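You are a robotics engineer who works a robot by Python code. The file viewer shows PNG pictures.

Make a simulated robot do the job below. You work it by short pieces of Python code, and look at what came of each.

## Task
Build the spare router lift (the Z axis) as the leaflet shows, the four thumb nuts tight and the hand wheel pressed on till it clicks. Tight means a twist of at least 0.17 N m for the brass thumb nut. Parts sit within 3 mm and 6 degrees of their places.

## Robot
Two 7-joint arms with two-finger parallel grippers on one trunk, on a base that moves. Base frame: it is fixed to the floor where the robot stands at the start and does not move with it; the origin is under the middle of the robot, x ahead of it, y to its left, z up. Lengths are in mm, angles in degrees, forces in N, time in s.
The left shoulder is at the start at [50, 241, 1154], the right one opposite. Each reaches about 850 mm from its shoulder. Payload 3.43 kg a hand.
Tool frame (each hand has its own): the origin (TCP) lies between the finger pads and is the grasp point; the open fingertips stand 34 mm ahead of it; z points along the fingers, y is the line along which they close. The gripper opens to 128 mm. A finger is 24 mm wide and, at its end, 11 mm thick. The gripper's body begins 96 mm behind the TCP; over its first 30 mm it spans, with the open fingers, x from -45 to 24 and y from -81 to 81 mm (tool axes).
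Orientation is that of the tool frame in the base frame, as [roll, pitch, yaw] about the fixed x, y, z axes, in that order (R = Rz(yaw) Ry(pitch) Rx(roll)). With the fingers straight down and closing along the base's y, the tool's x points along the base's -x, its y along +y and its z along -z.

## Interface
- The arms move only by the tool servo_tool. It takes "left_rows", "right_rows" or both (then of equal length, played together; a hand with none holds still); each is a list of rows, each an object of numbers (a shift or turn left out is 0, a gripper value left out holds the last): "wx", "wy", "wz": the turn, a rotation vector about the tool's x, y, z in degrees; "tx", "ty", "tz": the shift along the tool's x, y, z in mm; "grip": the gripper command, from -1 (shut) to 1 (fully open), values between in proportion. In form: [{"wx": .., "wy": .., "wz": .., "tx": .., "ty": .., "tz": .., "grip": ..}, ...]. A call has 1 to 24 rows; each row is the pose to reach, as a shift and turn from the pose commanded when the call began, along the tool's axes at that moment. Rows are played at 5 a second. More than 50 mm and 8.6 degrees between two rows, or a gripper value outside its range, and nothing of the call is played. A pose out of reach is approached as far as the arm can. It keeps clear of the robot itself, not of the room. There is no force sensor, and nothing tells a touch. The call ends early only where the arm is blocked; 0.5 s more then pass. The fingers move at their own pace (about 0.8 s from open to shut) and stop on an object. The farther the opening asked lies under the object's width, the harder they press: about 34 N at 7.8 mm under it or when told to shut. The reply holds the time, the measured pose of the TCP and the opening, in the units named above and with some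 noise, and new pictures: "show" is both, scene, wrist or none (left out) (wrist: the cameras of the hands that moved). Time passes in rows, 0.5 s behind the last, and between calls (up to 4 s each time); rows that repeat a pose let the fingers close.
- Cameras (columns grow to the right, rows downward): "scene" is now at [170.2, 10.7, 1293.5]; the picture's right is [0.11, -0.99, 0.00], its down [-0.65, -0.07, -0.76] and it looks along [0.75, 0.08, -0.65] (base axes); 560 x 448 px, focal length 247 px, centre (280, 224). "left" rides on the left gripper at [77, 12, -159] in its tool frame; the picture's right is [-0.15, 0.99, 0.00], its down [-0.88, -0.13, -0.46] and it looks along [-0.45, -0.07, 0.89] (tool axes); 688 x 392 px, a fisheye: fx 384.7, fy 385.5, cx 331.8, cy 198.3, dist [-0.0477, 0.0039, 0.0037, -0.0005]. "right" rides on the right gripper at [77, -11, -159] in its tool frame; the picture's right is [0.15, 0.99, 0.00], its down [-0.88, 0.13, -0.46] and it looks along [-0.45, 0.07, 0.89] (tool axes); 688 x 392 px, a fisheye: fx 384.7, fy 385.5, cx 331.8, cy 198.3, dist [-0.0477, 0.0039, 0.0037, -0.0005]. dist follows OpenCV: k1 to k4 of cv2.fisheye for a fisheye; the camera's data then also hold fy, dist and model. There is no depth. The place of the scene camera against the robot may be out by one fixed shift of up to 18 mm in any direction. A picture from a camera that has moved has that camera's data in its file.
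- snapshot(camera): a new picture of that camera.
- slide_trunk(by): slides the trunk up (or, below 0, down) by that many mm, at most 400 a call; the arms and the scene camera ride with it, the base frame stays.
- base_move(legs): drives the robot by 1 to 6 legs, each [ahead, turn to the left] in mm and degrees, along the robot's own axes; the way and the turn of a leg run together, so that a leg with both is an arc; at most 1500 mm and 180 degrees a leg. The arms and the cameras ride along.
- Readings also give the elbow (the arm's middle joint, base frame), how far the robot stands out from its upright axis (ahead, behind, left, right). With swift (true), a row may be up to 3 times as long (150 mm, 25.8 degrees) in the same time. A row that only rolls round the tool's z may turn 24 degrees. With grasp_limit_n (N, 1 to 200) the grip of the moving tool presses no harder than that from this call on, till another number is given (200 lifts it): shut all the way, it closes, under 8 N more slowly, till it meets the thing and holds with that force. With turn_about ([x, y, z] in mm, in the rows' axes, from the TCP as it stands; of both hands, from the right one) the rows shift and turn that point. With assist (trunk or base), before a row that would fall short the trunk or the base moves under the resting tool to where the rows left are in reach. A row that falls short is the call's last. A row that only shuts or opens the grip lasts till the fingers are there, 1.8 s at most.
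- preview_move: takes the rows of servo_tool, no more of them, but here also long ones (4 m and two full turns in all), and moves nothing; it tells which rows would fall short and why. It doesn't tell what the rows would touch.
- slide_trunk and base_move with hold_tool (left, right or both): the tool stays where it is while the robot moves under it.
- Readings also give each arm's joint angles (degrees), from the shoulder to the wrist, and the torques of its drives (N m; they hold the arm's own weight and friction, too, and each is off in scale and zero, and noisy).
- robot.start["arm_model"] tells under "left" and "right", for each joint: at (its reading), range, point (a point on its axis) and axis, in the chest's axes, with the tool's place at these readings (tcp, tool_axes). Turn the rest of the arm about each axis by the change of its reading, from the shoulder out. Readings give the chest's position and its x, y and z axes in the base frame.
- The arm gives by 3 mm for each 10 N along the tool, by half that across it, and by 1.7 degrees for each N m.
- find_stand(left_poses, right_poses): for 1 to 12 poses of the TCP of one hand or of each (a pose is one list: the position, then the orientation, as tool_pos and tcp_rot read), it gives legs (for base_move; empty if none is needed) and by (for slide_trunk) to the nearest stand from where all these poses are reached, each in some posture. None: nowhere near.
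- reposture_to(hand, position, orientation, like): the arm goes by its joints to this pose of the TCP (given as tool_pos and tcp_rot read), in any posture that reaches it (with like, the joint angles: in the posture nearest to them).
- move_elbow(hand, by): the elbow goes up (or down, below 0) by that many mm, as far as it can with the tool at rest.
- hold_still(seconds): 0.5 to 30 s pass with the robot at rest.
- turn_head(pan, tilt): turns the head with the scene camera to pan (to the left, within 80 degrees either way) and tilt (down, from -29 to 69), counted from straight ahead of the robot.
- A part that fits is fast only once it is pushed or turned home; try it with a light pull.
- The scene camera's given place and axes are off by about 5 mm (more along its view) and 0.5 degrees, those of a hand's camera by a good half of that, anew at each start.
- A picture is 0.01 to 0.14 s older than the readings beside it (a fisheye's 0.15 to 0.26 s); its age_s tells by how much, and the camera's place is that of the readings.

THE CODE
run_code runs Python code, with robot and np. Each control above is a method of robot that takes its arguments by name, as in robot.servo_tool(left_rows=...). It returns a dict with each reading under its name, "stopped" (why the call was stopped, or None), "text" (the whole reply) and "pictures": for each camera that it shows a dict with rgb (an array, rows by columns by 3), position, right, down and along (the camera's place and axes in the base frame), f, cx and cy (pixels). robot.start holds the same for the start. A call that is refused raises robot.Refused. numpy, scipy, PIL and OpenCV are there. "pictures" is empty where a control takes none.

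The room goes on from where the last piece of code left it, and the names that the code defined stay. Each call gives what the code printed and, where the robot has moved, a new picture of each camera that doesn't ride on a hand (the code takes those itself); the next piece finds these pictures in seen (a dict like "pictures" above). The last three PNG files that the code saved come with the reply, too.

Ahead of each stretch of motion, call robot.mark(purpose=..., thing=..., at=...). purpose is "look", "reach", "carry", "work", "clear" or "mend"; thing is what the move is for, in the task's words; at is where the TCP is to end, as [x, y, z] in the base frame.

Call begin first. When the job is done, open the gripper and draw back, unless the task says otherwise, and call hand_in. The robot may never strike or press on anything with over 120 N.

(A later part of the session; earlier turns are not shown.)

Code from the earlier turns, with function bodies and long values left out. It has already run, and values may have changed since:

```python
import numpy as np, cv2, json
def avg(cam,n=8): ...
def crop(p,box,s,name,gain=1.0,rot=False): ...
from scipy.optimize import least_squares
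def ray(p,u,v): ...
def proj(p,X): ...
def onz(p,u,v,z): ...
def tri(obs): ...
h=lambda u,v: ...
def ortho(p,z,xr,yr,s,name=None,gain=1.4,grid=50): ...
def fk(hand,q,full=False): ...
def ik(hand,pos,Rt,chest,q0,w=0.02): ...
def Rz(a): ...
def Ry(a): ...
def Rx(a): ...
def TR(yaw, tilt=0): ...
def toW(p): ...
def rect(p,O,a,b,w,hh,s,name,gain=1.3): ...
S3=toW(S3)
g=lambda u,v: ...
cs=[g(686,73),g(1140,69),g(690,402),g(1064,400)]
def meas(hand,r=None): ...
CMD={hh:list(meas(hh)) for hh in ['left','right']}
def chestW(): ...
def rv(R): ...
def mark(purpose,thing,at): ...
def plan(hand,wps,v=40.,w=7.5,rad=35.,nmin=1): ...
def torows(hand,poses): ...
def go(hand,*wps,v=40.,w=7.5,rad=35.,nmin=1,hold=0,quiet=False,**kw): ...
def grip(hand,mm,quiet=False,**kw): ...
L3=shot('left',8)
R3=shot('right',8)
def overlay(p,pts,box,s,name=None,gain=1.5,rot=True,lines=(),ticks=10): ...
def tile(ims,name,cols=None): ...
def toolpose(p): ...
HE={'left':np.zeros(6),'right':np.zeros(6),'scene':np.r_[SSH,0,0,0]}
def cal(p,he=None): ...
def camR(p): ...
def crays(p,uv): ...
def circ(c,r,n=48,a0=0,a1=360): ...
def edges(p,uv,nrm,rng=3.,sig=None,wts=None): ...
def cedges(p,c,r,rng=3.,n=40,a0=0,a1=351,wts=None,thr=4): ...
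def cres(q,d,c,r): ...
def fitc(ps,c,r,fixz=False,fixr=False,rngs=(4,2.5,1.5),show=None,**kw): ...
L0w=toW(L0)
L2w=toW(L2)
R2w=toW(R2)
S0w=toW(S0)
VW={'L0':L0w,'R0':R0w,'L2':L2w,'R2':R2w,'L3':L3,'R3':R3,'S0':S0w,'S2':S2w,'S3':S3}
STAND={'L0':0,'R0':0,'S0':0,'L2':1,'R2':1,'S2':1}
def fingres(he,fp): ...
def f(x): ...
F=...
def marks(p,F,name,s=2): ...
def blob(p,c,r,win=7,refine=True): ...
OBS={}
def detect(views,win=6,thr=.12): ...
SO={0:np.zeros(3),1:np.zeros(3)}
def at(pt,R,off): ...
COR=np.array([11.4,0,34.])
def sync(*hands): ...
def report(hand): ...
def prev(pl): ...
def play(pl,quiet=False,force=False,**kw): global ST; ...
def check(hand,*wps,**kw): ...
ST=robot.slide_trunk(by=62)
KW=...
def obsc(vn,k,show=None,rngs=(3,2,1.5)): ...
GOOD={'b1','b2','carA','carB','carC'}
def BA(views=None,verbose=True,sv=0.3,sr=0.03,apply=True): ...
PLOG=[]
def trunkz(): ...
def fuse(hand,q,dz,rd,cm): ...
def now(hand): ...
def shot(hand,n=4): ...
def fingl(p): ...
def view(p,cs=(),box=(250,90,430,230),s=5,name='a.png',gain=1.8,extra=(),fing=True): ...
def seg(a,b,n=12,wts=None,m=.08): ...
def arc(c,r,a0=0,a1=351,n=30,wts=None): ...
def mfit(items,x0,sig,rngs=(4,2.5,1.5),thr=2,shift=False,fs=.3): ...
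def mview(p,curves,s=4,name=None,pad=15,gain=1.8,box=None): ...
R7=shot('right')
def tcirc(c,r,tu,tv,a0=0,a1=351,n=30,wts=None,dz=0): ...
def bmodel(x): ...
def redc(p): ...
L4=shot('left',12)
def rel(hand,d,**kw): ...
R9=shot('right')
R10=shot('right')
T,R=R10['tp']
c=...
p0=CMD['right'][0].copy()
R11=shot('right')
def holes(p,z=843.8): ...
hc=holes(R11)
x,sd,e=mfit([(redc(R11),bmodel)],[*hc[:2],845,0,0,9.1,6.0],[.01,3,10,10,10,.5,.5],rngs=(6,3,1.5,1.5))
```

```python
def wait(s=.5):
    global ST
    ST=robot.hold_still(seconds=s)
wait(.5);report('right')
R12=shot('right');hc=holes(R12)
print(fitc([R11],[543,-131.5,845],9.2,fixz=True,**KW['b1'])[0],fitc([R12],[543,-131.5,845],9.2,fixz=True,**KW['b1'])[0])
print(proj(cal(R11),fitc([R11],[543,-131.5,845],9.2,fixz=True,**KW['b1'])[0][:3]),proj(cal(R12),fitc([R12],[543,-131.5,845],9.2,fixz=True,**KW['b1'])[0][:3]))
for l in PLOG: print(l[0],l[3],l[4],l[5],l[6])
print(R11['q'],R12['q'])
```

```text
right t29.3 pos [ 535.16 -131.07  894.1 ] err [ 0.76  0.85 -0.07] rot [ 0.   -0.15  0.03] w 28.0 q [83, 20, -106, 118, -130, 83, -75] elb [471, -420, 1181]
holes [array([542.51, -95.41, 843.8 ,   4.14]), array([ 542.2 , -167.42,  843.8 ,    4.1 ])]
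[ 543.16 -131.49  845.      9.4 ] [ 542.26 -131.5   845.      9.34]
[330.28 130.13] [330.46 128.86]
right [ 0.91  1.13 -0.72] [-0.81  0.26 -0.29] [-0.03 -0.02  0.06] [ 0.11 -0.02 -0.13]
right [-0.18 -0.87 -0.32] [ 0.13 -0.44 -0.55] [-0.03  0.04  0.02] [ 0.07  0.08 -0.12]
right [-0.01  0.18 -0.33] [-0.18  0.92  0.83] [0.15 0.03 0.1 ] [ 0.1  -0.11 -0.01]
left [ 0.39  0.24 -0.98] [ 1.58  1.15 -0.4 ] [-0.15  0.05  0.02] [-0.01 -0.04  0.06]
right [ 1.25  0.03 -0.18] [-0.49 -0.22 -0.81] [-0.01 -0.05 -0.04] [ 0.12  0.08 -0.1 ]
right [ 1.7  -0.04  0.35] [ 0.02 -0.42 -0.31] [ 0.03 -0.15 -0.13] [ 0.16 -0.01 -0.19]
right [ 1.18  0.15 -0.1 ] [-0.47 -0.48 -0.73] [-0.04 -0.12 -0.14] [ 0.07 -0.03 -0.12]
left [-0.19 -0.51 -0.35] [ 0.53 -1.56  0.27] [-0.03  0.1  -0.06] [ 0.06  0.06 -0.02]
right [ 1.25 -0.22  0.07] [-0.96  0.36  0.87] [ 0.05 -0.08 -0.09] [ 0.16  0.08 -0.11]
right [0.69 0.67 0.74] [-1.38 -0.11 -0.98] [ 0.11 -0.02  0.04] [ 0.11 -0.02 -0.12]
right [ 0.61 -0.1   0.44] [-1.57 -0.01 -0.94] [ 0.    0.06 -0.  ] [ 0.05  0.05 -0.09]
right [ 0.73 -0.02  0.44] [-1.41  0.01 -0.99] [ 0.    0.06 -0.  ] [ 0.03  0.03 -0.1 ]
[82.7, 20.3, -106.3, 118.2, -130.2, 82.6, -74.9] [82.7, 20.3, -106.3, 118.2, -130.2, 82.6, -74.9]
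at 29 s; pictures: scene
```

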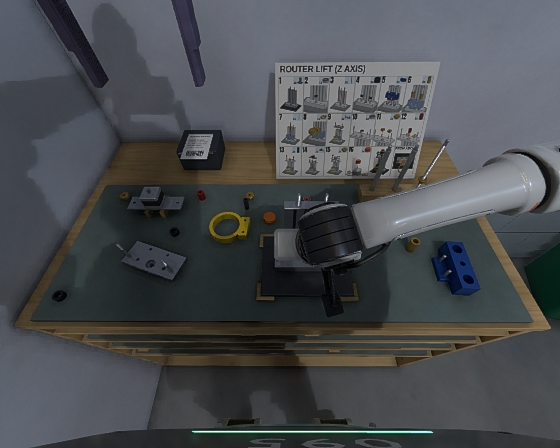

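```python
VW.update(R7=R7,R10=R10,R12=R12,L4=L4)
LAG={'R4','R5','R6'}
for k in ['b1','carA','carB','carC']: obsc('R7',k)
for vn in ['R7','R10','R12']:
    for k in ['holeL','holeR']: obsc(vn,k)
for k in 'n1 n2 bush1'.split():
    b=blob(R7,F[k],F[k][3],2.5)
    if b and b[1]>.1: OBS[('R7',k)]=b[0]
for k in 'holeL n1 n2 n3 n4 ringA ringB motA motB plA plB'.split():
    b=blob(L4,F[k],F[k][3],2.5)
    if b and b[1]>.1: OBS[('L4',k)]=b[0]
obsc('L4','b2')
import inspect
def BA(views=None,verbose=1,sv=0.3,sr=0.04,apply=True):
    O={k:v for k,v in OBS.items() if views is None or k[0] in views}
    names=sorted({k for _,k in O});names=[k for k in names if sum(kk==k for _,kk in O)>1];O={k:v for k,v in O.items() if k[1] in names}
    vs=sorted({v for v,_ in O});n=len(names)
    by={v:([names.index(k) for (vv,k) in O if vv==v],np.array([O[(vv,k)] for (vv,k) in O if vv==v]),np.array([.15 if k in GOOD else .4 for (vv,k) in O if vv==v])*(2 if v[0]=='S' else 1)) for v in vs}
    SV=np.array([np.array([sv]*3+[sr]*3)*(5 if v in LAG else 1) for v in vs])
    def un(x): return {'left':x[:6],'right':x[6:12],'scene':x[12:18]},x[18],{0:x[19:22],1:x[22:25]},x[25:25+3*n].reshape(n,3),x[25+3*n:].reshape(-1,6)
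    def rv_(x,j):
        he,a,so,X,vo=un(x);v=vs[j];Y=X[by[v][0]]
        if v in STAND: s=so[STAND[v]];Y=Y@Rz(s[2]).T+[s[0],s[1],0]
        q=cal(VW[v],he);c=q['position'] if v[0]=='S' else q['tp'][0]
        Y=Y-vo[j,:3]-np.cross(np.radians(vo[j,3:]),Y-c)
        return proj(q,Y)-by[v][1]
    def f(x):
        he,a,so,X,vo=un(x)
        return np.r_[np.concatenate([(rv_(x,j)/by[v][2][:,None]).ravel() for j,v in enumerate(vs)]),fingres(he,np.array([a,63.9,34]))/.4,x[:18]/np.array([4,4,5,.3,.3,.3]*2+[15,15,15,.5,.5,.5]),x[19:25]/np.array([2,2,.2]*2),(vo/SV).ravel()]
    x0=np.r_[HE['left'],HE['right'],HE['scene'],11.5,SO[0],SO[1],np.array([F[k][:3] for k in names]).ravel(),np.zeros(6*len(vs))]
    o=least_squares(f,x0,loss='soft_l1',f_scale=2,x_scale='jac',max_nfev=12);he,a,so,X,vo=un(o.x)
    if apply:
        HE.update(he);SO.update(so)
        for k,x in zip(names,X): F[k][:3]=list(x)
    if verbose:
        print('cost %.1f'%o.cost,'n',len(o.fun)-len(x0),'HE',he)
        print({v:np.round(vo[j,:3],1).tolist() for j,v in enumerate(vs)})
        print({k:np.round(x,1).tolist() for k,x in zip(names,X)})
BA()
def sil(p,a,b,r,n=10,m=.03,wts=None):
    c=cal(p)['position'];a=np.array(a,float);b=np.array(b,float);d=(b-a)/np.linalg.norm(b-a);w_=np.cross(d,c-a);w_/=np.linalg.norm(w_)
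    return [seg(a+w_*r,b+w_*r,n,m=m,wts=wts),seg(b-w_*r,a-w_*r,n,m=m,wts=wts)]
ims=[]
for p in (S3,L3,L4):
    ims.append(rect(cal(p),np.array([758,-270,1030.]),np.array([0,-1.,0]),np.array([0,0,-1.]),210,230,2.2,None,1.7))
tile(ims,'a.png')
```

```text
numpy/_core/fromnumeric.py:3860: RuntimeWarning: Mean of empty slice.
  return _methods._mean(a, axis=axis, dtype=dtype,
numpy/_core/_methods.py:144: RuntimeWarning: invalid value encountered in scalar divide
  ret = ret.dtype.type(ret / rcount)
cost 39.0 n 289 HE {'left': array([ 4.59, -1.33, -0.72,  0.4 , -0.05,  0.11]), 'right': array([-3.12,  2.26,  7.9 , -0.18, -0.07,  0.33]), 'scene': array([ 7.75, 11.63, -1.58,  0.23, -0.36,  0.29])}
{'L0': [0.1, 0.0, -0.0], 'L2': [-0.2, 0.0, 0.1], 'L3': [0.1, -0.3, 0.2], 'L4': [-0.0, 0.3, -0.0], 'R0': [0.1, 0.0, -0.1], 'R10': [-0.1, -0.1, -0.1], 'R12': [-0.3, -0.3, -0.3], 'R2': [0.1, 0.1, -0.0], 'R3': [0.2, -0.1, 0.1], 'R4': [-0.7, -0.5, 0.1], 'R5': [0.2, -0.3, -0.3], 'R7': [0.1, 0.3, 0.2], 'S0': [-0.2, -0.0, -0.1], 'S2': [0.2, -0.1, 0.1], 'S3': [0.0, 0.1, -0.0]}
{'b1': [485.3, -273.3, 816.3], 'b2': [742.7, -148.6, 817.4], 'bush1': [585.7, -388.9, 845.9], 'carA': [561.9, -472.5, 849.8], 'carB': [490.3, -466.1, 849.6], 'carC': [526.1, -469.4, 849.7], 'holeL': [542.0, -95.8, 843.5], 'holeR': [541.8, -167.8, 843.4], 'motA': [713.0, 198.5, 839.0], 'motB': [713.9, 314.4, 838.4], 'n1': [613.9, -277.8, 823.9], 'n2': [678.7, -212.6, 824.4], 'n3': [752.4, 11.7, 823.9], 'n4': [754.6, 365.2, 824.0], 'plA': [581.1, 237.9, 822.2], 'plB': [565.2, 193.1, 821.6], 'ringA': [660.3, 15.7, 829.8], 'ringB': [624.3, 18.5, 830.1]}
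at 29 s; pictures: a.png
```

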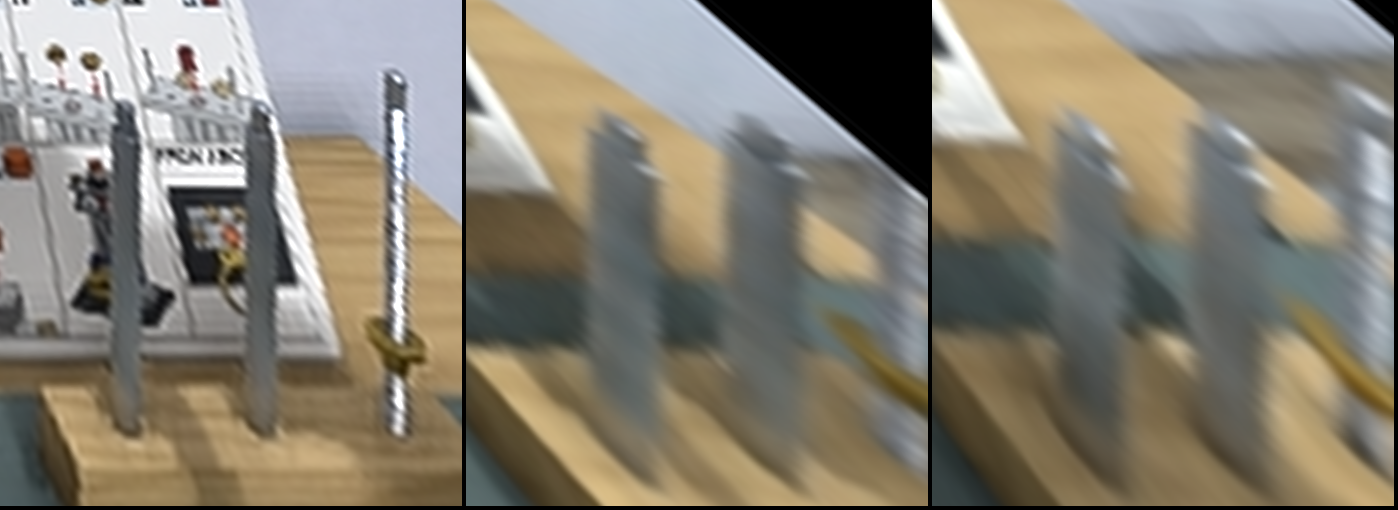

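```python
for k in [k for k in OBS if k[0]=='R7' and k[1].startswith('car')]:
    if len(cedges(R7,F[k[1]][:3],F[k[1]][3],2,**KW[k[1]])[0])<25: OBS.pop(k)
sync('right')
mark('reach','guide rod (reading the leaflet on the way)',[715,-310,1065])
go('right',([520,-180,960],TR(0,25)),([535,-270,1030],TR(0,30)),([715,-310,1065],TR(0,39),36),hold=2)
RL=shot('right',10)
def f(x):
    O=x[:3];a=Rz(x[3])@np.array([0,-1,0]);b=Rz(x[3])@np.array([-np.sin(x[4]),0,-np.cos(x[4])])
    P=[O,O+a*x[5],O+b*x[6],O+a*x[5]+b*x[6]]
    return np.r_[np.concatenate([proj(cal(S3),X)-c for X,c in zip(P,cs)]),(P[2][2]-808)]
x=least_squares(f,[900,-50,1080,0,.3,420,297]).x;print(x)
LF=(x[:3],Rz(x[3])@np.array([0,-1,0]),Rz(x[3])@np.array([-np.sin(x[4]),0,-np.cos(x[4])]),x[5],x[6])
im=rect(cal(RL),*LF,3.6,'a.png',1.2)
```

```text
right t32.2 pos [ 716.06 -309.16 1064.77] err [ 1.06  0.84 -0.23] rot [-0.06  0.15  0.37] w 35.1 q [98, 49, -97, 107, -119, 69, -116] elb [388, -554, 1259]
[ 981.81  -63.85 1063.3    -0.18    0.54  415.74  297.32]
at 32 s; pictures: scene, a.png
```

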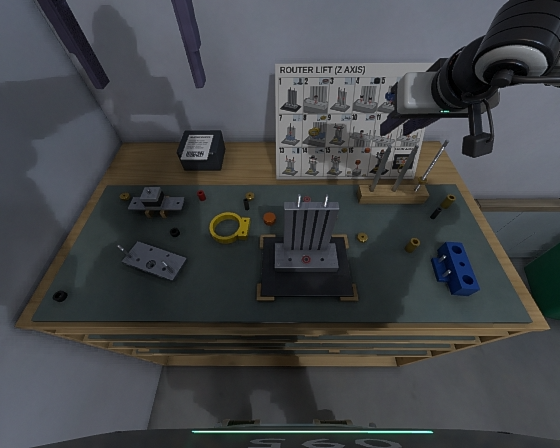

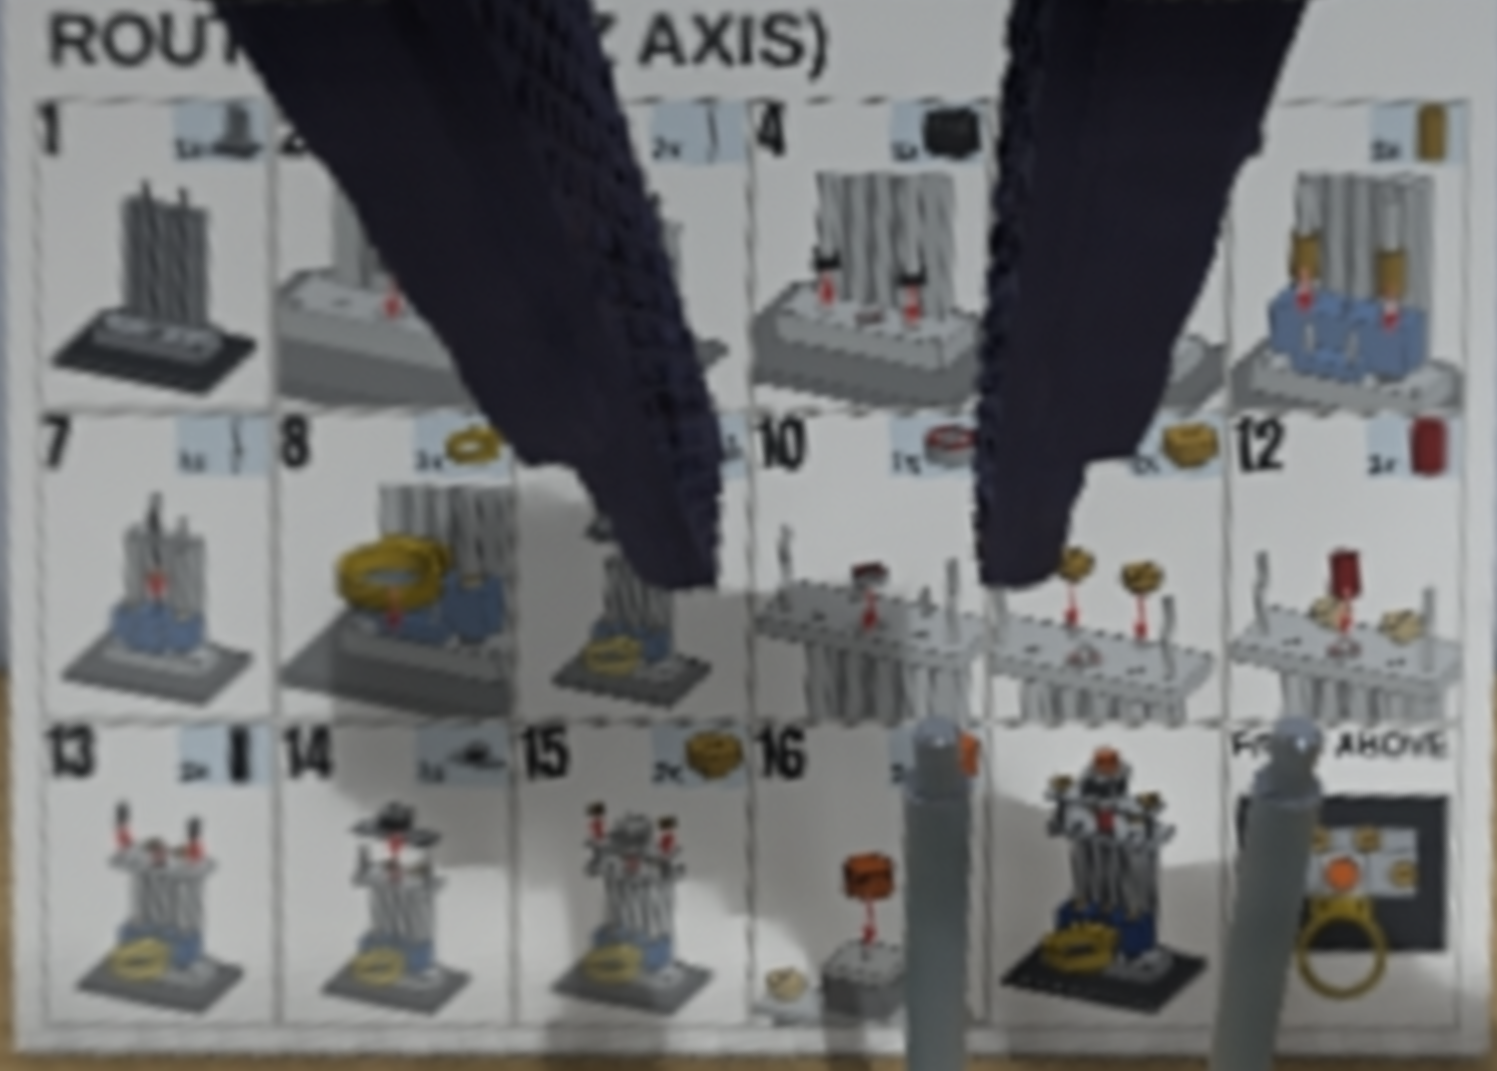

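```python
wait(.5);RL=shot('right',6);S4=shot('scene',8);L5=shot('left',8)
def rodm(p,z0=845,z1=965):
    return lambda x:sil(p,[x[0]+x[2]*(z0-845)/120,x[1]+x[3]*(z0-845)/120,z0],[x[0]+x[2]*(z1-845)/120,x[1]+x[3]*(z1-845)/120,z1],x[4],16)
RODS=[]
for v0 in (-327,-388):
    it=[(RL,rodm(RL)),(L5,rodm(L5)),(L4,rodm(L4)),(S3,rodm(S3)),(R3,rodm(R3,845,875))]
    x,sd,e=mfit(it,[757,v0,0,0,6],[5,5,2,2,1],rngs=(4,3,2,1.5),shift=.4);print(x,sd,e,mfit.shifts.ravel());RODS.append(x)
ims=[mview(p,sum([rodm(p)(x) for x in RODS],[]),s,pad=30,gain=1.3) for p,s in ((RL,3.5),(L5,4))]
tile(ims,'a.png')
im=rect(cal(RL),np.array([RODS[0][0],-300,1010.]),np.array([0,-1.,0]),np.array([0,0,-1.]),180,200,4,'b.png',1.5)
```

```text
[ 750.21 -322.99    0.76   -1.31    5.92] [0.56 0.35 0.81 0.83 0.12] 0.25 [ 0.01  2.39  0.    0.44  0.06 -0.   -0.09 -0.03  0.   -0.08 -0.32 -0.   -0.   -0.05 -0.  ]
[ 749.57 -382.35   -1.78    1.16    6.04] [0.62 0.45 0.78 0.69 0.1 ] 0.24 [-0.01 -0.01 -0.    0.11  0.03  0.   -0.67 -0.06 -0.    0.1   0.24  0.   -0.01 -0.14 -0.  ]
at 33 s; pictures: scene, a.png, b.png
```

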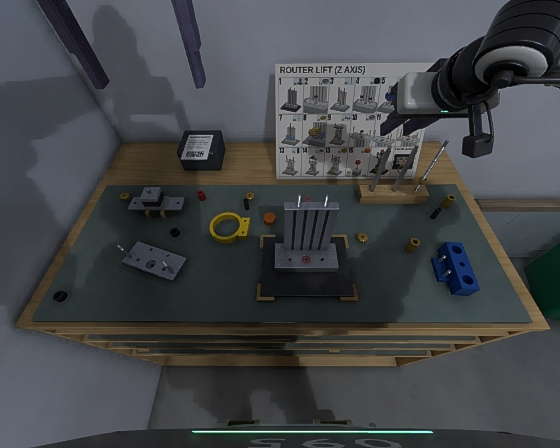

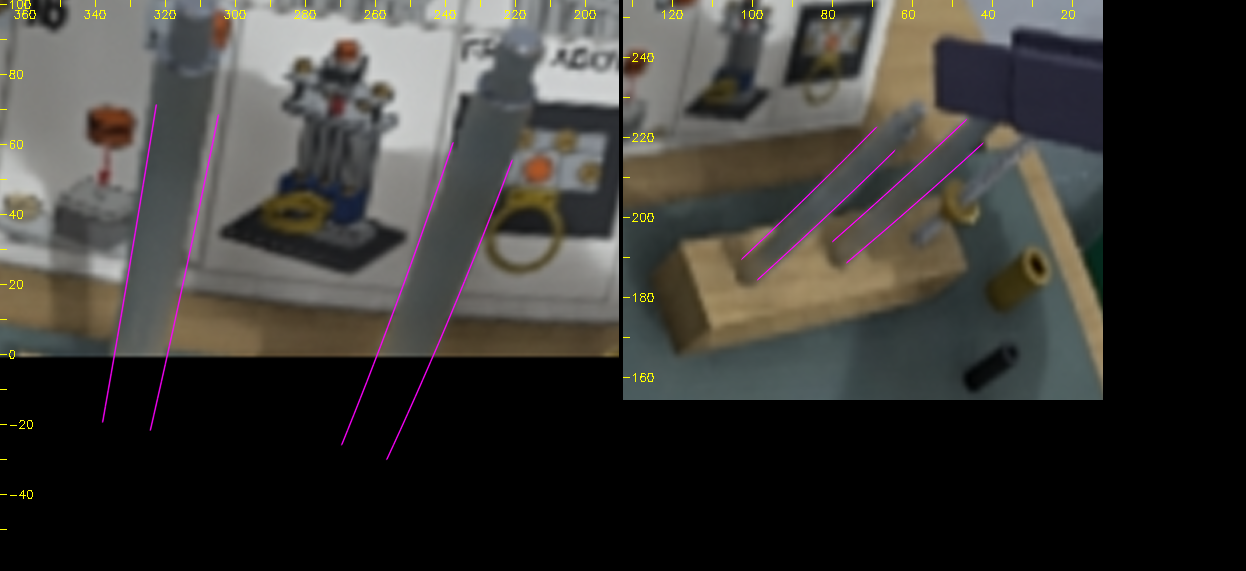

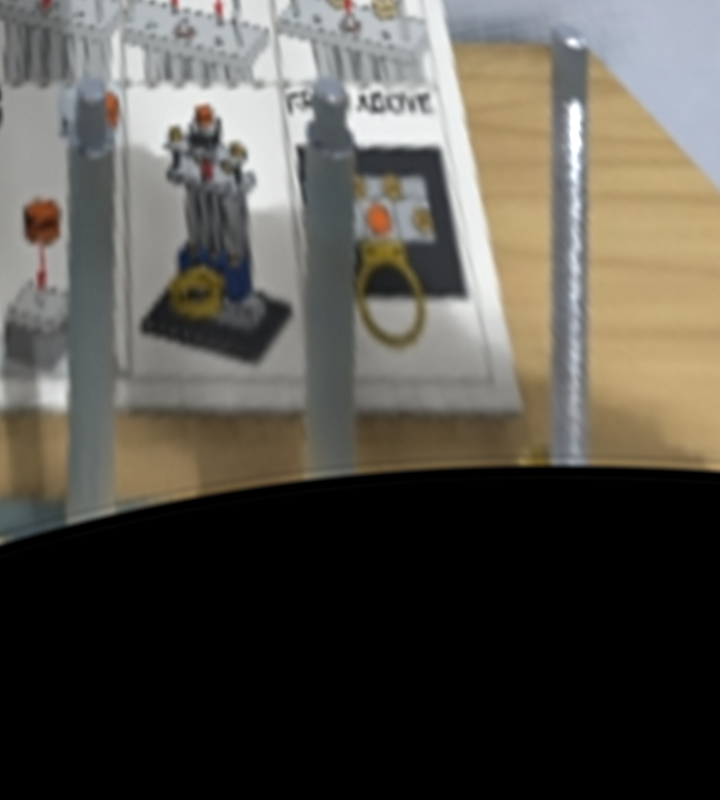

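```python
RODS=[]
for v0 in (-322.7,-382.5):
    it=[(RL,rodm(RL,900,968)),(L5,rodm(L5,845,945)),(L4,rodm(L4)),(S3,rodm(S3)),(R3,rodm(R3,845,875))]
    x,sd,e=mfit(it,[750,v0,0,0,6],[5,5,1,1,.1],rngs=(2,1.5,1.5),shift=.4);print(x,sd,e,mfit.shifts.ravel());RODS.append(x)
TIP=np.array([0,0,34.]);RV=TR(0,0)
x=RODS[0];g1=np.array([x[0]+x[2],x[1]+x[3],945.])
sync('right')
mark('reach','guide rod',at(g1,RV,TIP))
go('right',(at(g1+[0,0,75],RV,TIP),RV,36),(at(g1+[0,0,48],RV,TIP),RV,36),rad=15);wait()
R13=shot('right')
mview(R13,rodm(R13,840,975)(RODS[0])+rodm(R13,840,975)(RODS[1])+[arc([*g1[:2],987],4),arc([*g1[:2],975.5],6)],4,'a.png',box=(200,10,400,200));
```

```text
[ 750.06 -323.02    0.1     0.26    5.86] [0.54 0.29 0.63 0.38 0.07] 0.22 [-0.01 -0.05  0.    0.29  0.06 -0.   -0.19 -0.05  0.   -0.   -0.    0.   -0.01  0.05 -0.  ]
[ 749.35 -382.23   -0.61    0.55    5.96] [0.54 0.39 0.73 0.58 0.08] 0.22 [-0.02 -0.03  0.    0.09  0.03  0.   -0.37 -0.05 -0.    0.11  0.37 -0.   -0.   -0.1   0.  ]
right t34.7 pos [ 749.43 -323.91 1027.4 ] err [-0.73 -1.15  0.4 ] rot [ 0.14 -0.29 -0.16] w 35.1 q [95, 23, -94, 48, -85, 92, -155] elb [467, -434, 1252]
at 35 s; pictures: scene, a.png
```

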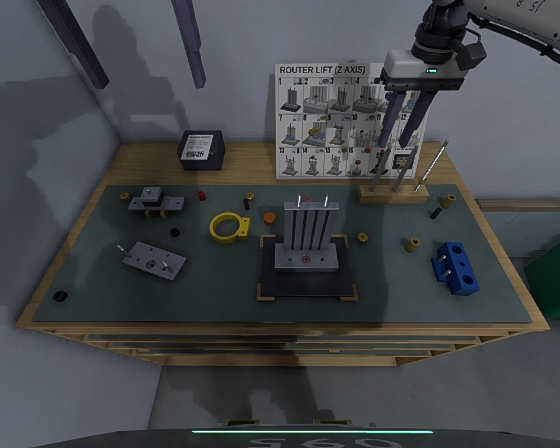

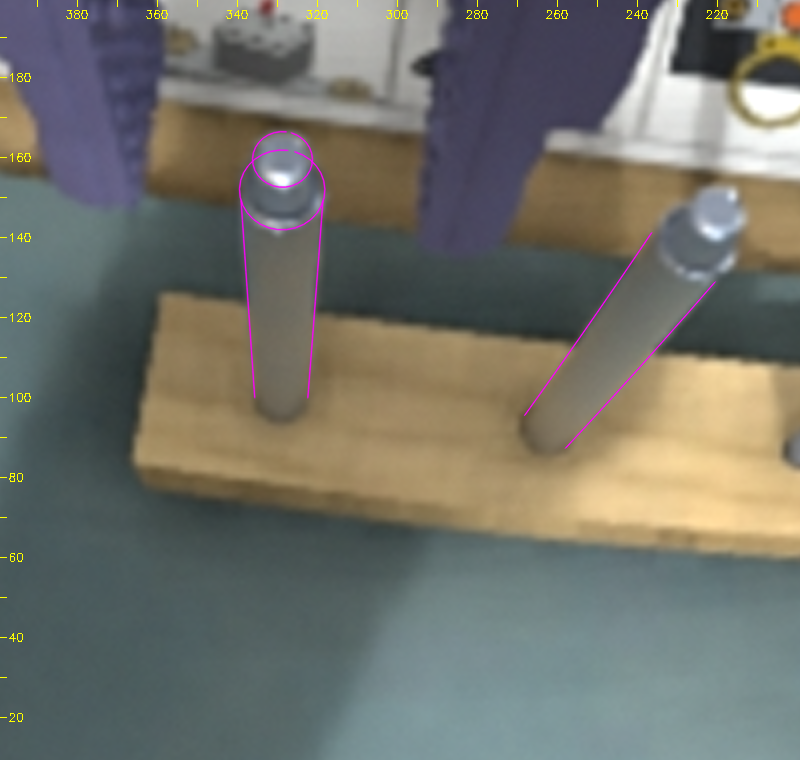

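```python
sync('right')
go('right',(at(g1,RV,TIP),RV,26),v=25)
grip('right',0);wait()
R14=shot('right');T,R=R14['tp']
def rodfull(p,zb,zs):
    def m(x):
        c=lambda z:np.array([x[0]+x[2]*(z-845)/120,x[1]+x[3]*(z-845)/120,z])
        q=cal(p);az=np.degrees(np.arctan2(*(q['position']-c(zb))[1::-1]))
        return sil(p,c(zb),c(zs),5.95,16)+[arc(c(x[4]),6.2,az-70,az+70,14)]
    return m
it=[(R14,rodfull(R14,845,940)),(R13,rodfull(R13,845,965)),(L5,rodm(L5,845,945)),(L4,rodm(L4))]
x,sd,e=mfit([(p,m) for p,m in it[:2]]+[(p,lambda x,p=p,m=m:m(np.r_[x[:4],5.9])) for p,m in it[2:]],[750,-323,0,0,840],[5,5,1,1,10],rngs=(3,2,1.5),shift=.3);print(x,sd,e,mfit.shifts.ravel())
mview(R14,it[0][1](x),5,'a.png',box=(260,70,400,220));
```

```text
right t36.5 pos [ 748.94 -322.12  978.53] err [-1.22  0.64 -0.47] rot [-0.41  0.12 -0.23] w 25.9 q [91, 22, -95, 48, -87, 87, -154] elb [471, -429, 1231]
right t37.2 pos [ 749.04 -321.73  978.81] err [-1.12  1.03 -0.19] rot [-0.15  0.02 -0.09] w 11.0 q [91, 22, -95, 48, -86, 87, -155] elb [467, -432, 1226]
[ 749.77 -322.84   -0.12    0.74  845.34] [0.44 0.47 0.59 0.26 2.12] 0.17 [ 0.   -0.18 -0.01  0.04  0.52  0.01  0.09  0.03 -0.   -0.33 -0.05  0.  ]
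at 38 s; pictures: scene, a.png
```

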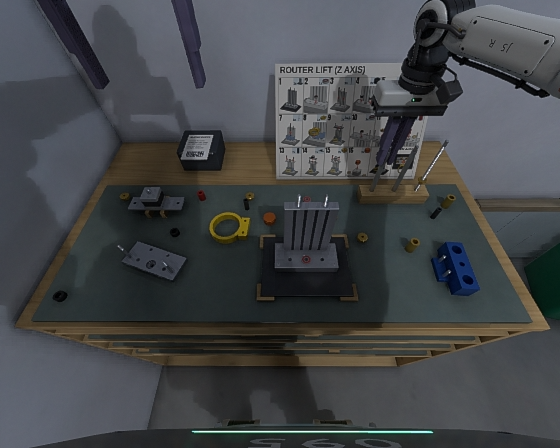

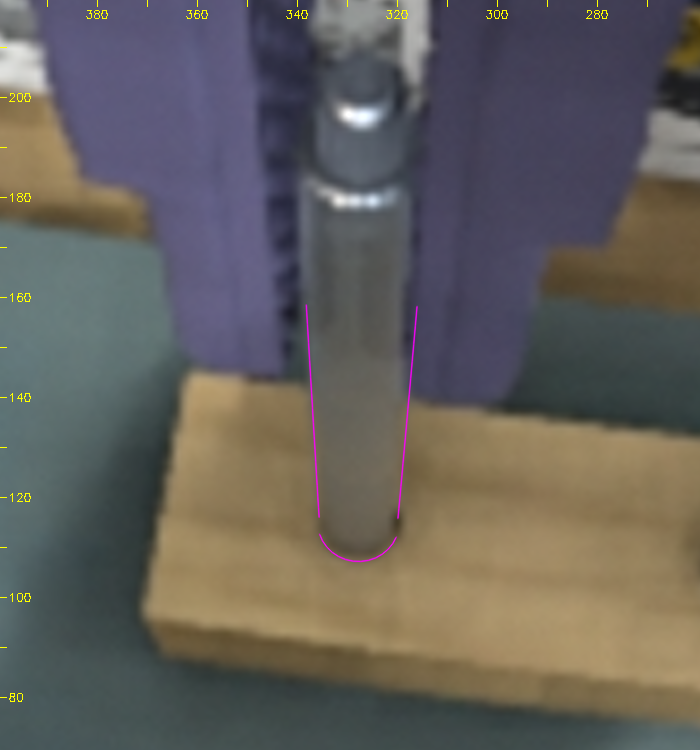

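```python
T,R=R14['tp'];RB=R.T@(np.array([749.8,-322.8,811.])-T);print('bottom in tool',RB)
HL=np.array([541.9,-95.8,844.5]);HR=np.array([541.7,-167.8,844.5])
t=at(HL+[0,0,12],RV,RB);mark('carry','guide rod',t)
p0=CMD['right'][0].copy()
go('right',(p0+[0,0,42],),(p0+[-10,0,62],),([560,-262,1040],),([522,-190,1036],),([528,-110,1032],),(t,),rad=25);wait()
R15=shot('right');L6=shot('left',10);S5=shot('scene',10)
T,R=R15['tp'];b=T+R@RB;print(b)
def around(p,X,hw,s,curves=(),gain=1.8):
    uv=proj(cal(p),np.array(X,float));return overlay(p,[],(uv[0]-hw,uv[1]-hw,uv[0]+hw,uv[1]+hw),s,None,gain=gain,lines=[proj(cal(p),c[0]) for c in curves],rot='hand' in p)
tile([around(R15,HL,45,5),around(L6,b,25,9),around(S5,b,20,11)],'a.png')
```

```text
bottom in tool [ -0.65  -0.28 167.85]
right t40.7 pos [ 542.31  -94.47 1023.92] err [ 1.06  1.05 -0.43] rot [-0.1  0.1 -0.2] w 11.0 q [99, 14, -94, 96, -81, 87, -99] elb [476, -388, 1270]
[542.52 -95.47 856.06]
at 41 s; pictures: scene, a.png
```

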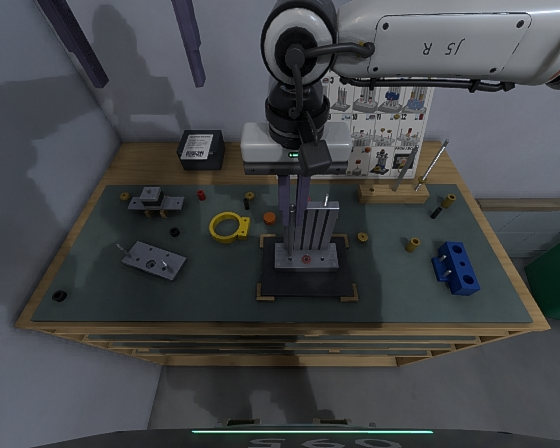

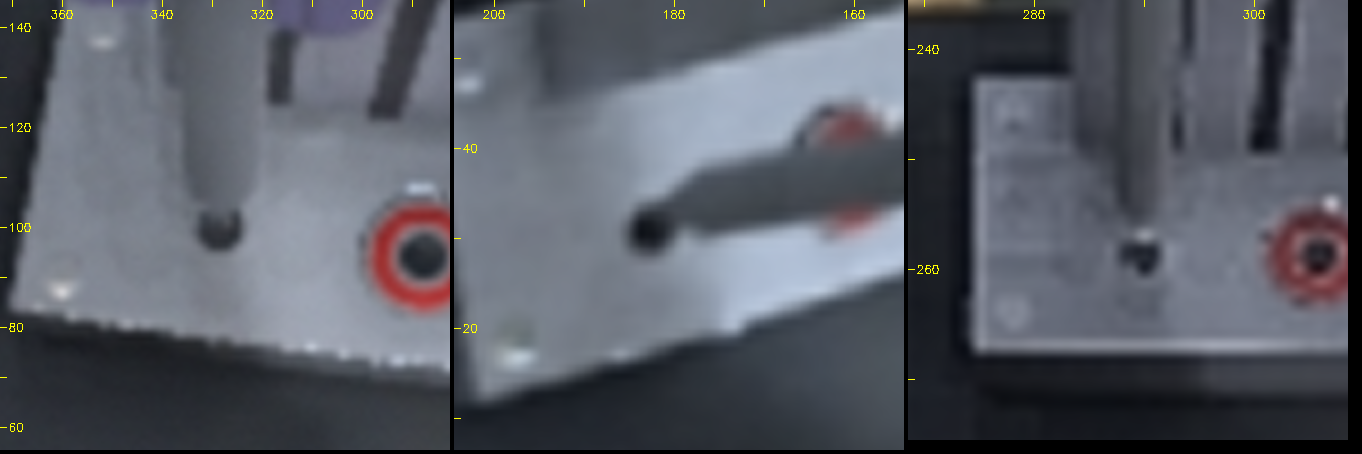

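```python
GW=(.33,.33,.33)
def holeoff(p,c,r=4.1,**kw):
    x,e,_=fitc([p],c,r,fixz=True,**{'wts':GW,**kw});return x[:3]-np.array(c[:3]),x[3],e
def axisfit(views,c0,z0,z1,r=5.95,zref=845,**kw):
    """views: list of (p, offset, zlo, zhi). returns u,v at zref and lean per 100 mm"""
    def mk(p,o,a,b):
        def m(x):
            c=lambda z:np.array([x[0]+x[2]*(z-zref)/100,x[1]+x[3]*(z-zref)/100,z])+o
            return sil(p,c(a),c(b),x[4],16)
        return (p,m)
    it=[mk(*v) for v in views];x,sd,e=mfit(it,[c0[0],c0[1],0,0,r],[5,5,1,1,.15],**{'rngs':(2.5,1.5,1.5),**kw});return x,sd,e,it
HL=np.array([542.0,-95.8,843.5]);HR=np.array([541.8,-167.8,843.5])
oR=holeoff(R15,HR);oR2=holeoff(R15,HL,a0=100,a1=260,fixr=True);oL=holeoff(L6,HL);print(oR,oR2,oL)
x,sd,e,it=axisfit([(R15,oR2[0],875,975),(L6,oL[0],875,960)],b,0,0);print(x,sd,e)
tile([mview(p,m(x),s) for (p,m),s in zip(it,(4,6))],'a.png')
```

```text
(array([-1.59,  0.32, -0.  ]), np.float64(3.792143914520792), np.float64(0.10597020160375914)) (array([-1.14,  0.2 , -0.  ]), np.float64(4.0999343624300355), np.float64(0.026060287730394344)) (array([-0.85, -0.42, -0.  ]), np.float64(3.7895529003144115), np.float64(0.0662560723173709))
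[544.89 -95.07  -0.22  -0.29   5.79] [0.45 0.35 0.57 0.44 0.11] 0.19
at 41 s; pictures: a.png
```

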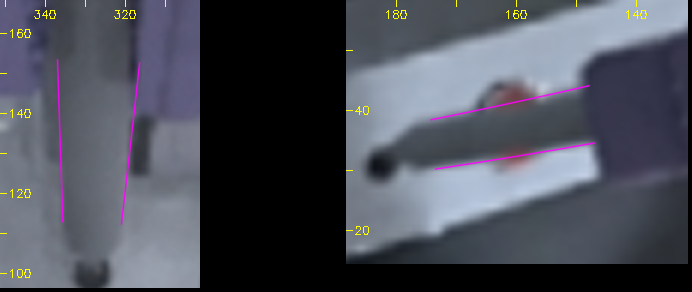

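```python
def rodtip(c,du=0): return [arc([c[0]+du,c[1],c[2]],3.2,90,270),arc([c[0]+du,c[1],c[2]+12],6,90,270)]
b=R15['tp'][0]+R15['tp'][1]@RB
R15b=shot('right',16)
def stretch(im):
    g_=im.astype(np.float32);lo,hi=np.percentile(g_,1),np.percentile(g_,99);return np.clip((g_-lo)/(hi-lo)*255,0,255).astype(np.uint8)
tile([stretch(around(R15b,b,16,14)),around(R15b,b,16,14,rodtip(b)),around(L6,b,12,18,[arc(b+[1.5,0,0],3.2),arc(b+[1.5,0,12],6)])],'a.png')
```

```text
at 41 s; pictures: a.png
```

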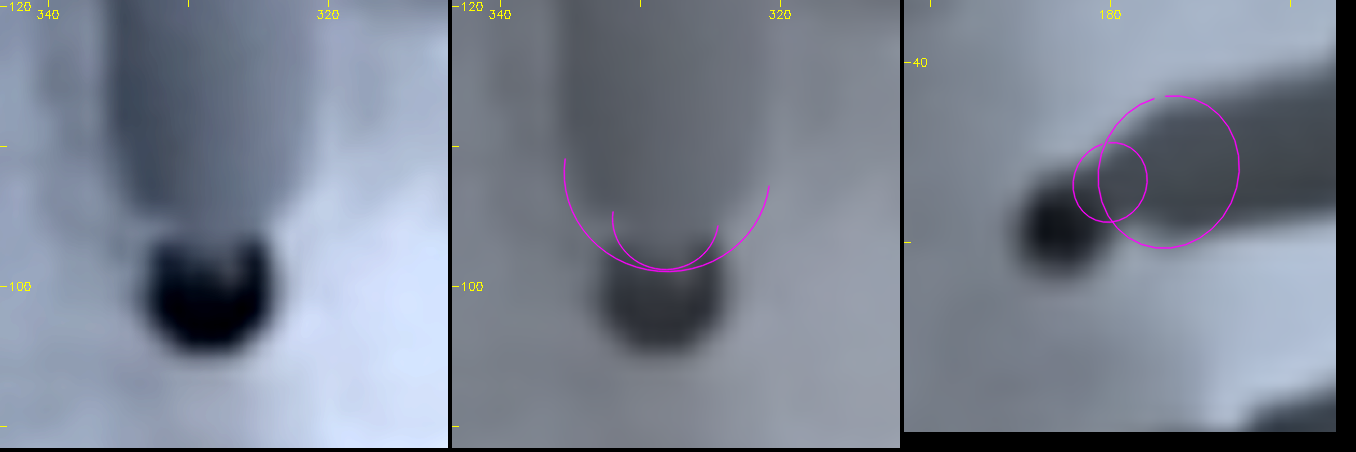

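```python
p0=CMD['right'][0].copy()
go('right',(p0+[-2.6,-.6,-4],),(p0+[-2.6,-.6,-9],),v=5,rad=1);wait()
R16=shot('right');L7=shot('left',10)
b=R16['tp'][0]+R16['tp'][1]@RB;print(b)
oR=holeoff(R16,HR)
x,sd,e,it=axisfit([(R16,oR[0],868,965),(L7,oL[0],868,950)],b,0,0);print(oR,x,sd,e)
tile([around(R16,b,20,10),around(L7,b,14,14)],'a.png')
```

```text
right t42.3 pos [ 539.13  -95.36 1015.35] err [0.48 0.75 0.  ] rot [-0.1   0.11 -0.14] w 11.0 q [98, 14, -95, 97, -82, 86, -98] elb [480, -389, 1269]
[539.46 -95.97 847.53]
(array([-1.08, -0.02, -0.  ]), np.float64(3.9723837913767257), np.float64(0.07571368512474438)) [541.46 -95.25   0.11  -0.33   5.74] [0.37 0.26 0.53 0.36 0.09] 0.11
at 43 s; pictures: scene, a.png
```

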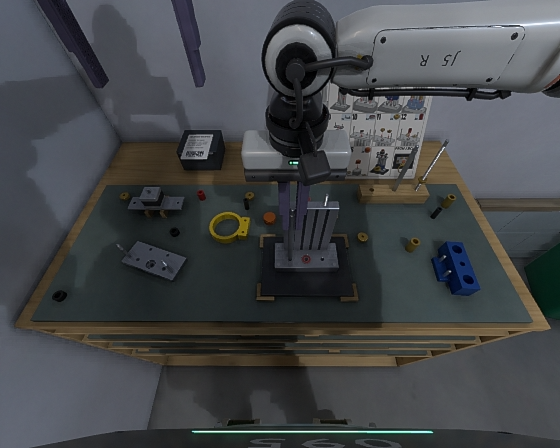

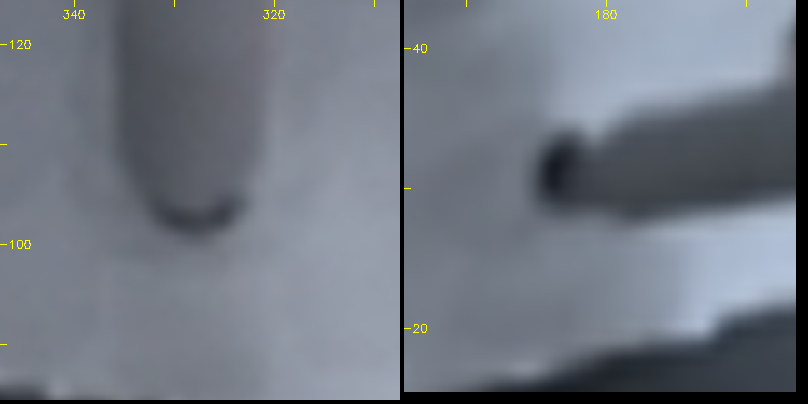

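```python
def lower(hand,total,step=4.,lim=1.3,v=3.,first=None,d=(0,0)):
    """go down in steps until the hand lags by lim mm (contact)"""
    z0=CMD[hand][0][2];e0=now(hand)[0][2]-z0;done=0;k=0
    while done<total-1e-6:
        s=min(first if (first and k==0) else step,total-done);done+=s
        p0=CMD[hand][0].copy()
        if k==0 and np.any(d): go(hand,(p0+[d[0],d[1],-min(1,s/2)],),(p0+[d[0],d[1],-s],),v=v,rad=.5,quiet=True)
        else: go(hand,(p0+[0,0,-s],),v=v,quiet=True)
        k+=1;p,R=now(hand);e=p-CMD[hand][0]
        print('down %.1f'%done,'z %.1f'%p[2],'err',e,'rot',rv(R@CMD[hand][1].T))
        if e[2]-e0>lim: return True
    return False
print(lower('right',19,step=5,first=9,d=(.4,-.4)))
wait();R17=shot('right');L8=shot('left',10)
tile([around(R17,HL,30,7),around(L8,HL,18,12)],'a.png')
```

```text
down 9.0 z 1007.6 err [0.17 0.62 1.26] rot [ 0.05 -0.01 -0.23]
down 14.0 z 1001.2 err [ 0.54  0.47 -0.19] rot [-0.01  0.03 -0.23]
down 19.0 z 996.9 err [0.64 0.53 0.56] rot [-0.06  0.07 -0.16]
False
at 47 s; pictures: scene, a.png
```

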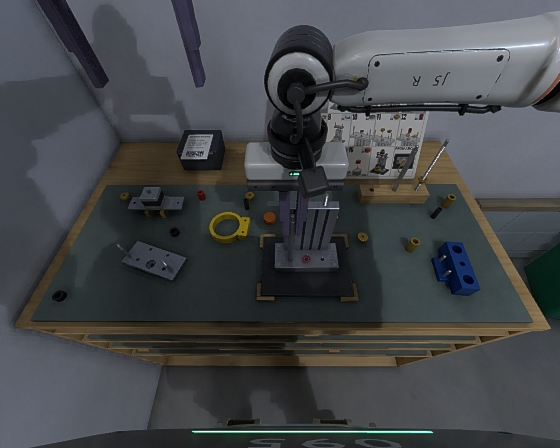

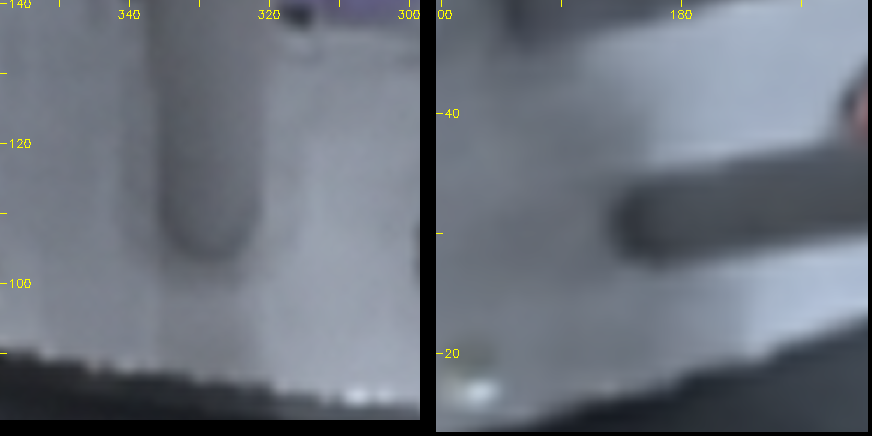

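```python
print(lower('right',3,step=3))
def colm(x):  # u front, u back, v left, v right, z top
    c=lambda i,j:[x[i],x[j],x[4]]
    return [seg(c(0,2),c(0,3)),seg(c(1,2),c(1,3)),seg(c(0,2),c(1,2),5),seg(c(0,3),c(1,3),5)]
S6=None
it=[(L3,colm),(L2w,colm),(R2w,colm),(S3,colm),(S4,colm),(L5,colm)]
P1=tri([(cal(S0w),*h(640,420)),(cal(L0w),*h(275,407))])[0];print(P1)
x,sd,e=mfit(it,[P1[0],P1[0]+16,P1[1],P1[1]-98,P1[2]],[5]*5,rngs=(4,3,2,1.5),shift=.5);print(x,sd,e)
COL=x
tile([mview(p,m(x),4,pad=20) for p,m in it[:4]],'a.png',2)
```

```text
down 3.0 z 997.0 err [1.09 0.61 3.66] rot [-0.16  0.07 -0.23]
True
[567.05 -82.57 993.47]
[ 565.41  582.72  -83.09 -182.14  992.38] [0.24 0.26 0.28 0.29 0.34] 0.22
at 47 s; pictures: scene, a.png
```

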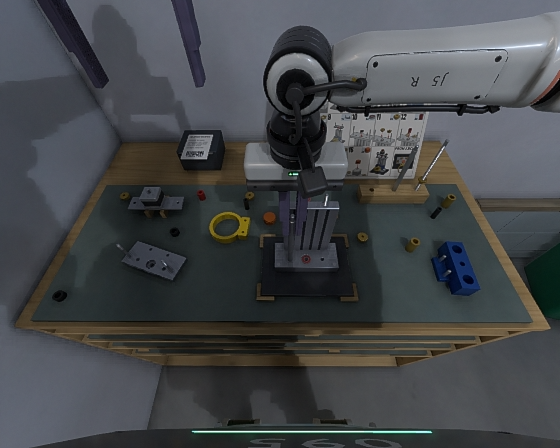

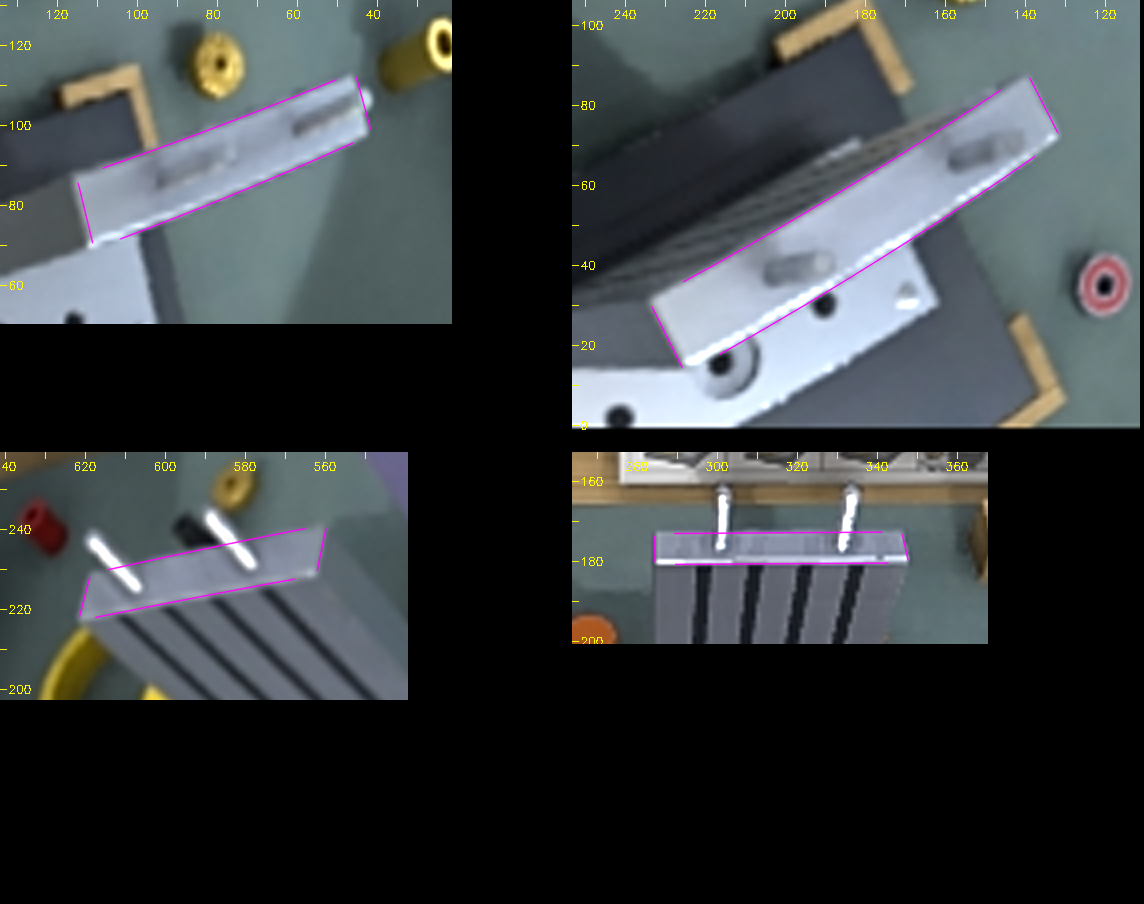

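```python
p0=CMD['right'][0].copy()
mark('clear','guide rod',p0+[0,0,60])
play({'right':[(p0+[0,0,3],CMD['right'][1],32.)]*4},quiet=True)
g2=np.array([749.6,-382.3,945.])
sync('right');p0=CMD['right'][0].copy()
mark('reach','second guide rod',at(g2,RV,TIP))
go('right',(p0+[0,0,55],),(p0+[0,-20,78],),(at(g2+[-40,20,90],RV,TIP),RV,36),(at(g2+[0,0,70],RV,TIP),),(at(g2+[0,0,46],RV,TIP),),rad=25);wait()
R18=shot('right');L9=shot('left',10)
x,sd,e=mfit([(R18,rodfull(R18,845,965))],[*g2[:2],0,0,845],[5,5,.5,1,.1],rngs=(3,2,1.5));print(x,sd,e)
tile([mview(R18,rodfull(R18,845,965)(x),4,box=(220,60,400,200)),around(L9,[542,-96,930],60,4.5)],'a.png')
```

```text
right t51.5 pos [ 749.35 -383.21 1023.32] err [-0.25 -0.91 -1.68] rot [-0.13  0.05 -0.  ] w 35.8 q [94, 28, -94, 46, -86, 92, -162] elb [458, -456, 1250]
[ 749.12 -382.42   -0.25   -0.05  845.  ] [0.2  0.2  0.75 0.3  0.13] 0.15
at 52 s; pictures: scene, a.png
```

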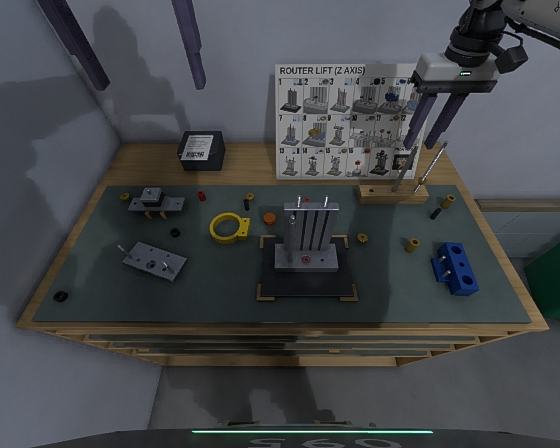

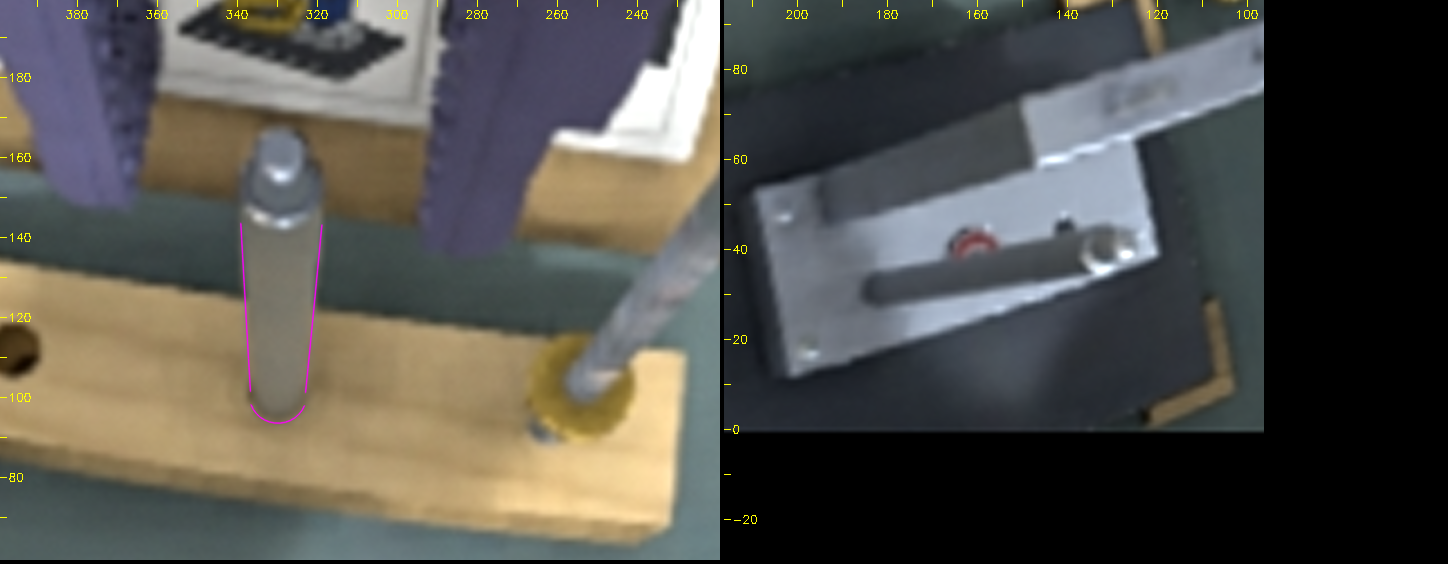

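```python
sync('right')
g2=np.array([750.0,-382.8,945.])
go('right',(at(g2,RV,TIP),RV,26),v=25,quiet=True)
grip('right',0)
T,R=now('right');RB=R.T@(np.array([749.3,-382.4,811.])-T);print('bottom in tool',RB)
t=at([539.4,-168.8,853],RV,RB);mark('carry','second guide rod',t)
p0=CMD['right'][0].copy()
go('right',(p0+[0,0,42],),(p0+[-10,0,62],),([560,-262,1040],),(t+[-6,-22,12],),(t,),rad=25);wait()
R19=shot('right');L10=shot('left',10)
T,R=R19['tp'];b=T+R@RB;print(b)
tile([around(R19,HR,45,5),stretch(around(R19,b,16,14)),around(L10,b,25,9)],'a.png')
```

```text
right t53.9 pos [ 750.3  -382.35  979.41] err [0.3  0.45 0.41] rot [-0.05  0.04 -0.02] w 11.0 q [90, 28, -94, 46, -87, 87, -162] elb [461, -461, 1224]
bottom in tool [  0.9    0.11 168.41]
right t56.8 pos [ 540.29 -170.29 1023.99] err [-0.   -1.38  2.58] rot [ 0.13  0.22 -0.03] w 11.0 q [98, 28, -93, 106, -83, 89, -103] elb [458, -459, 1263]
[ 538.56 -169.65  855.42]
at 57 s; pictures: scene, a.png
```

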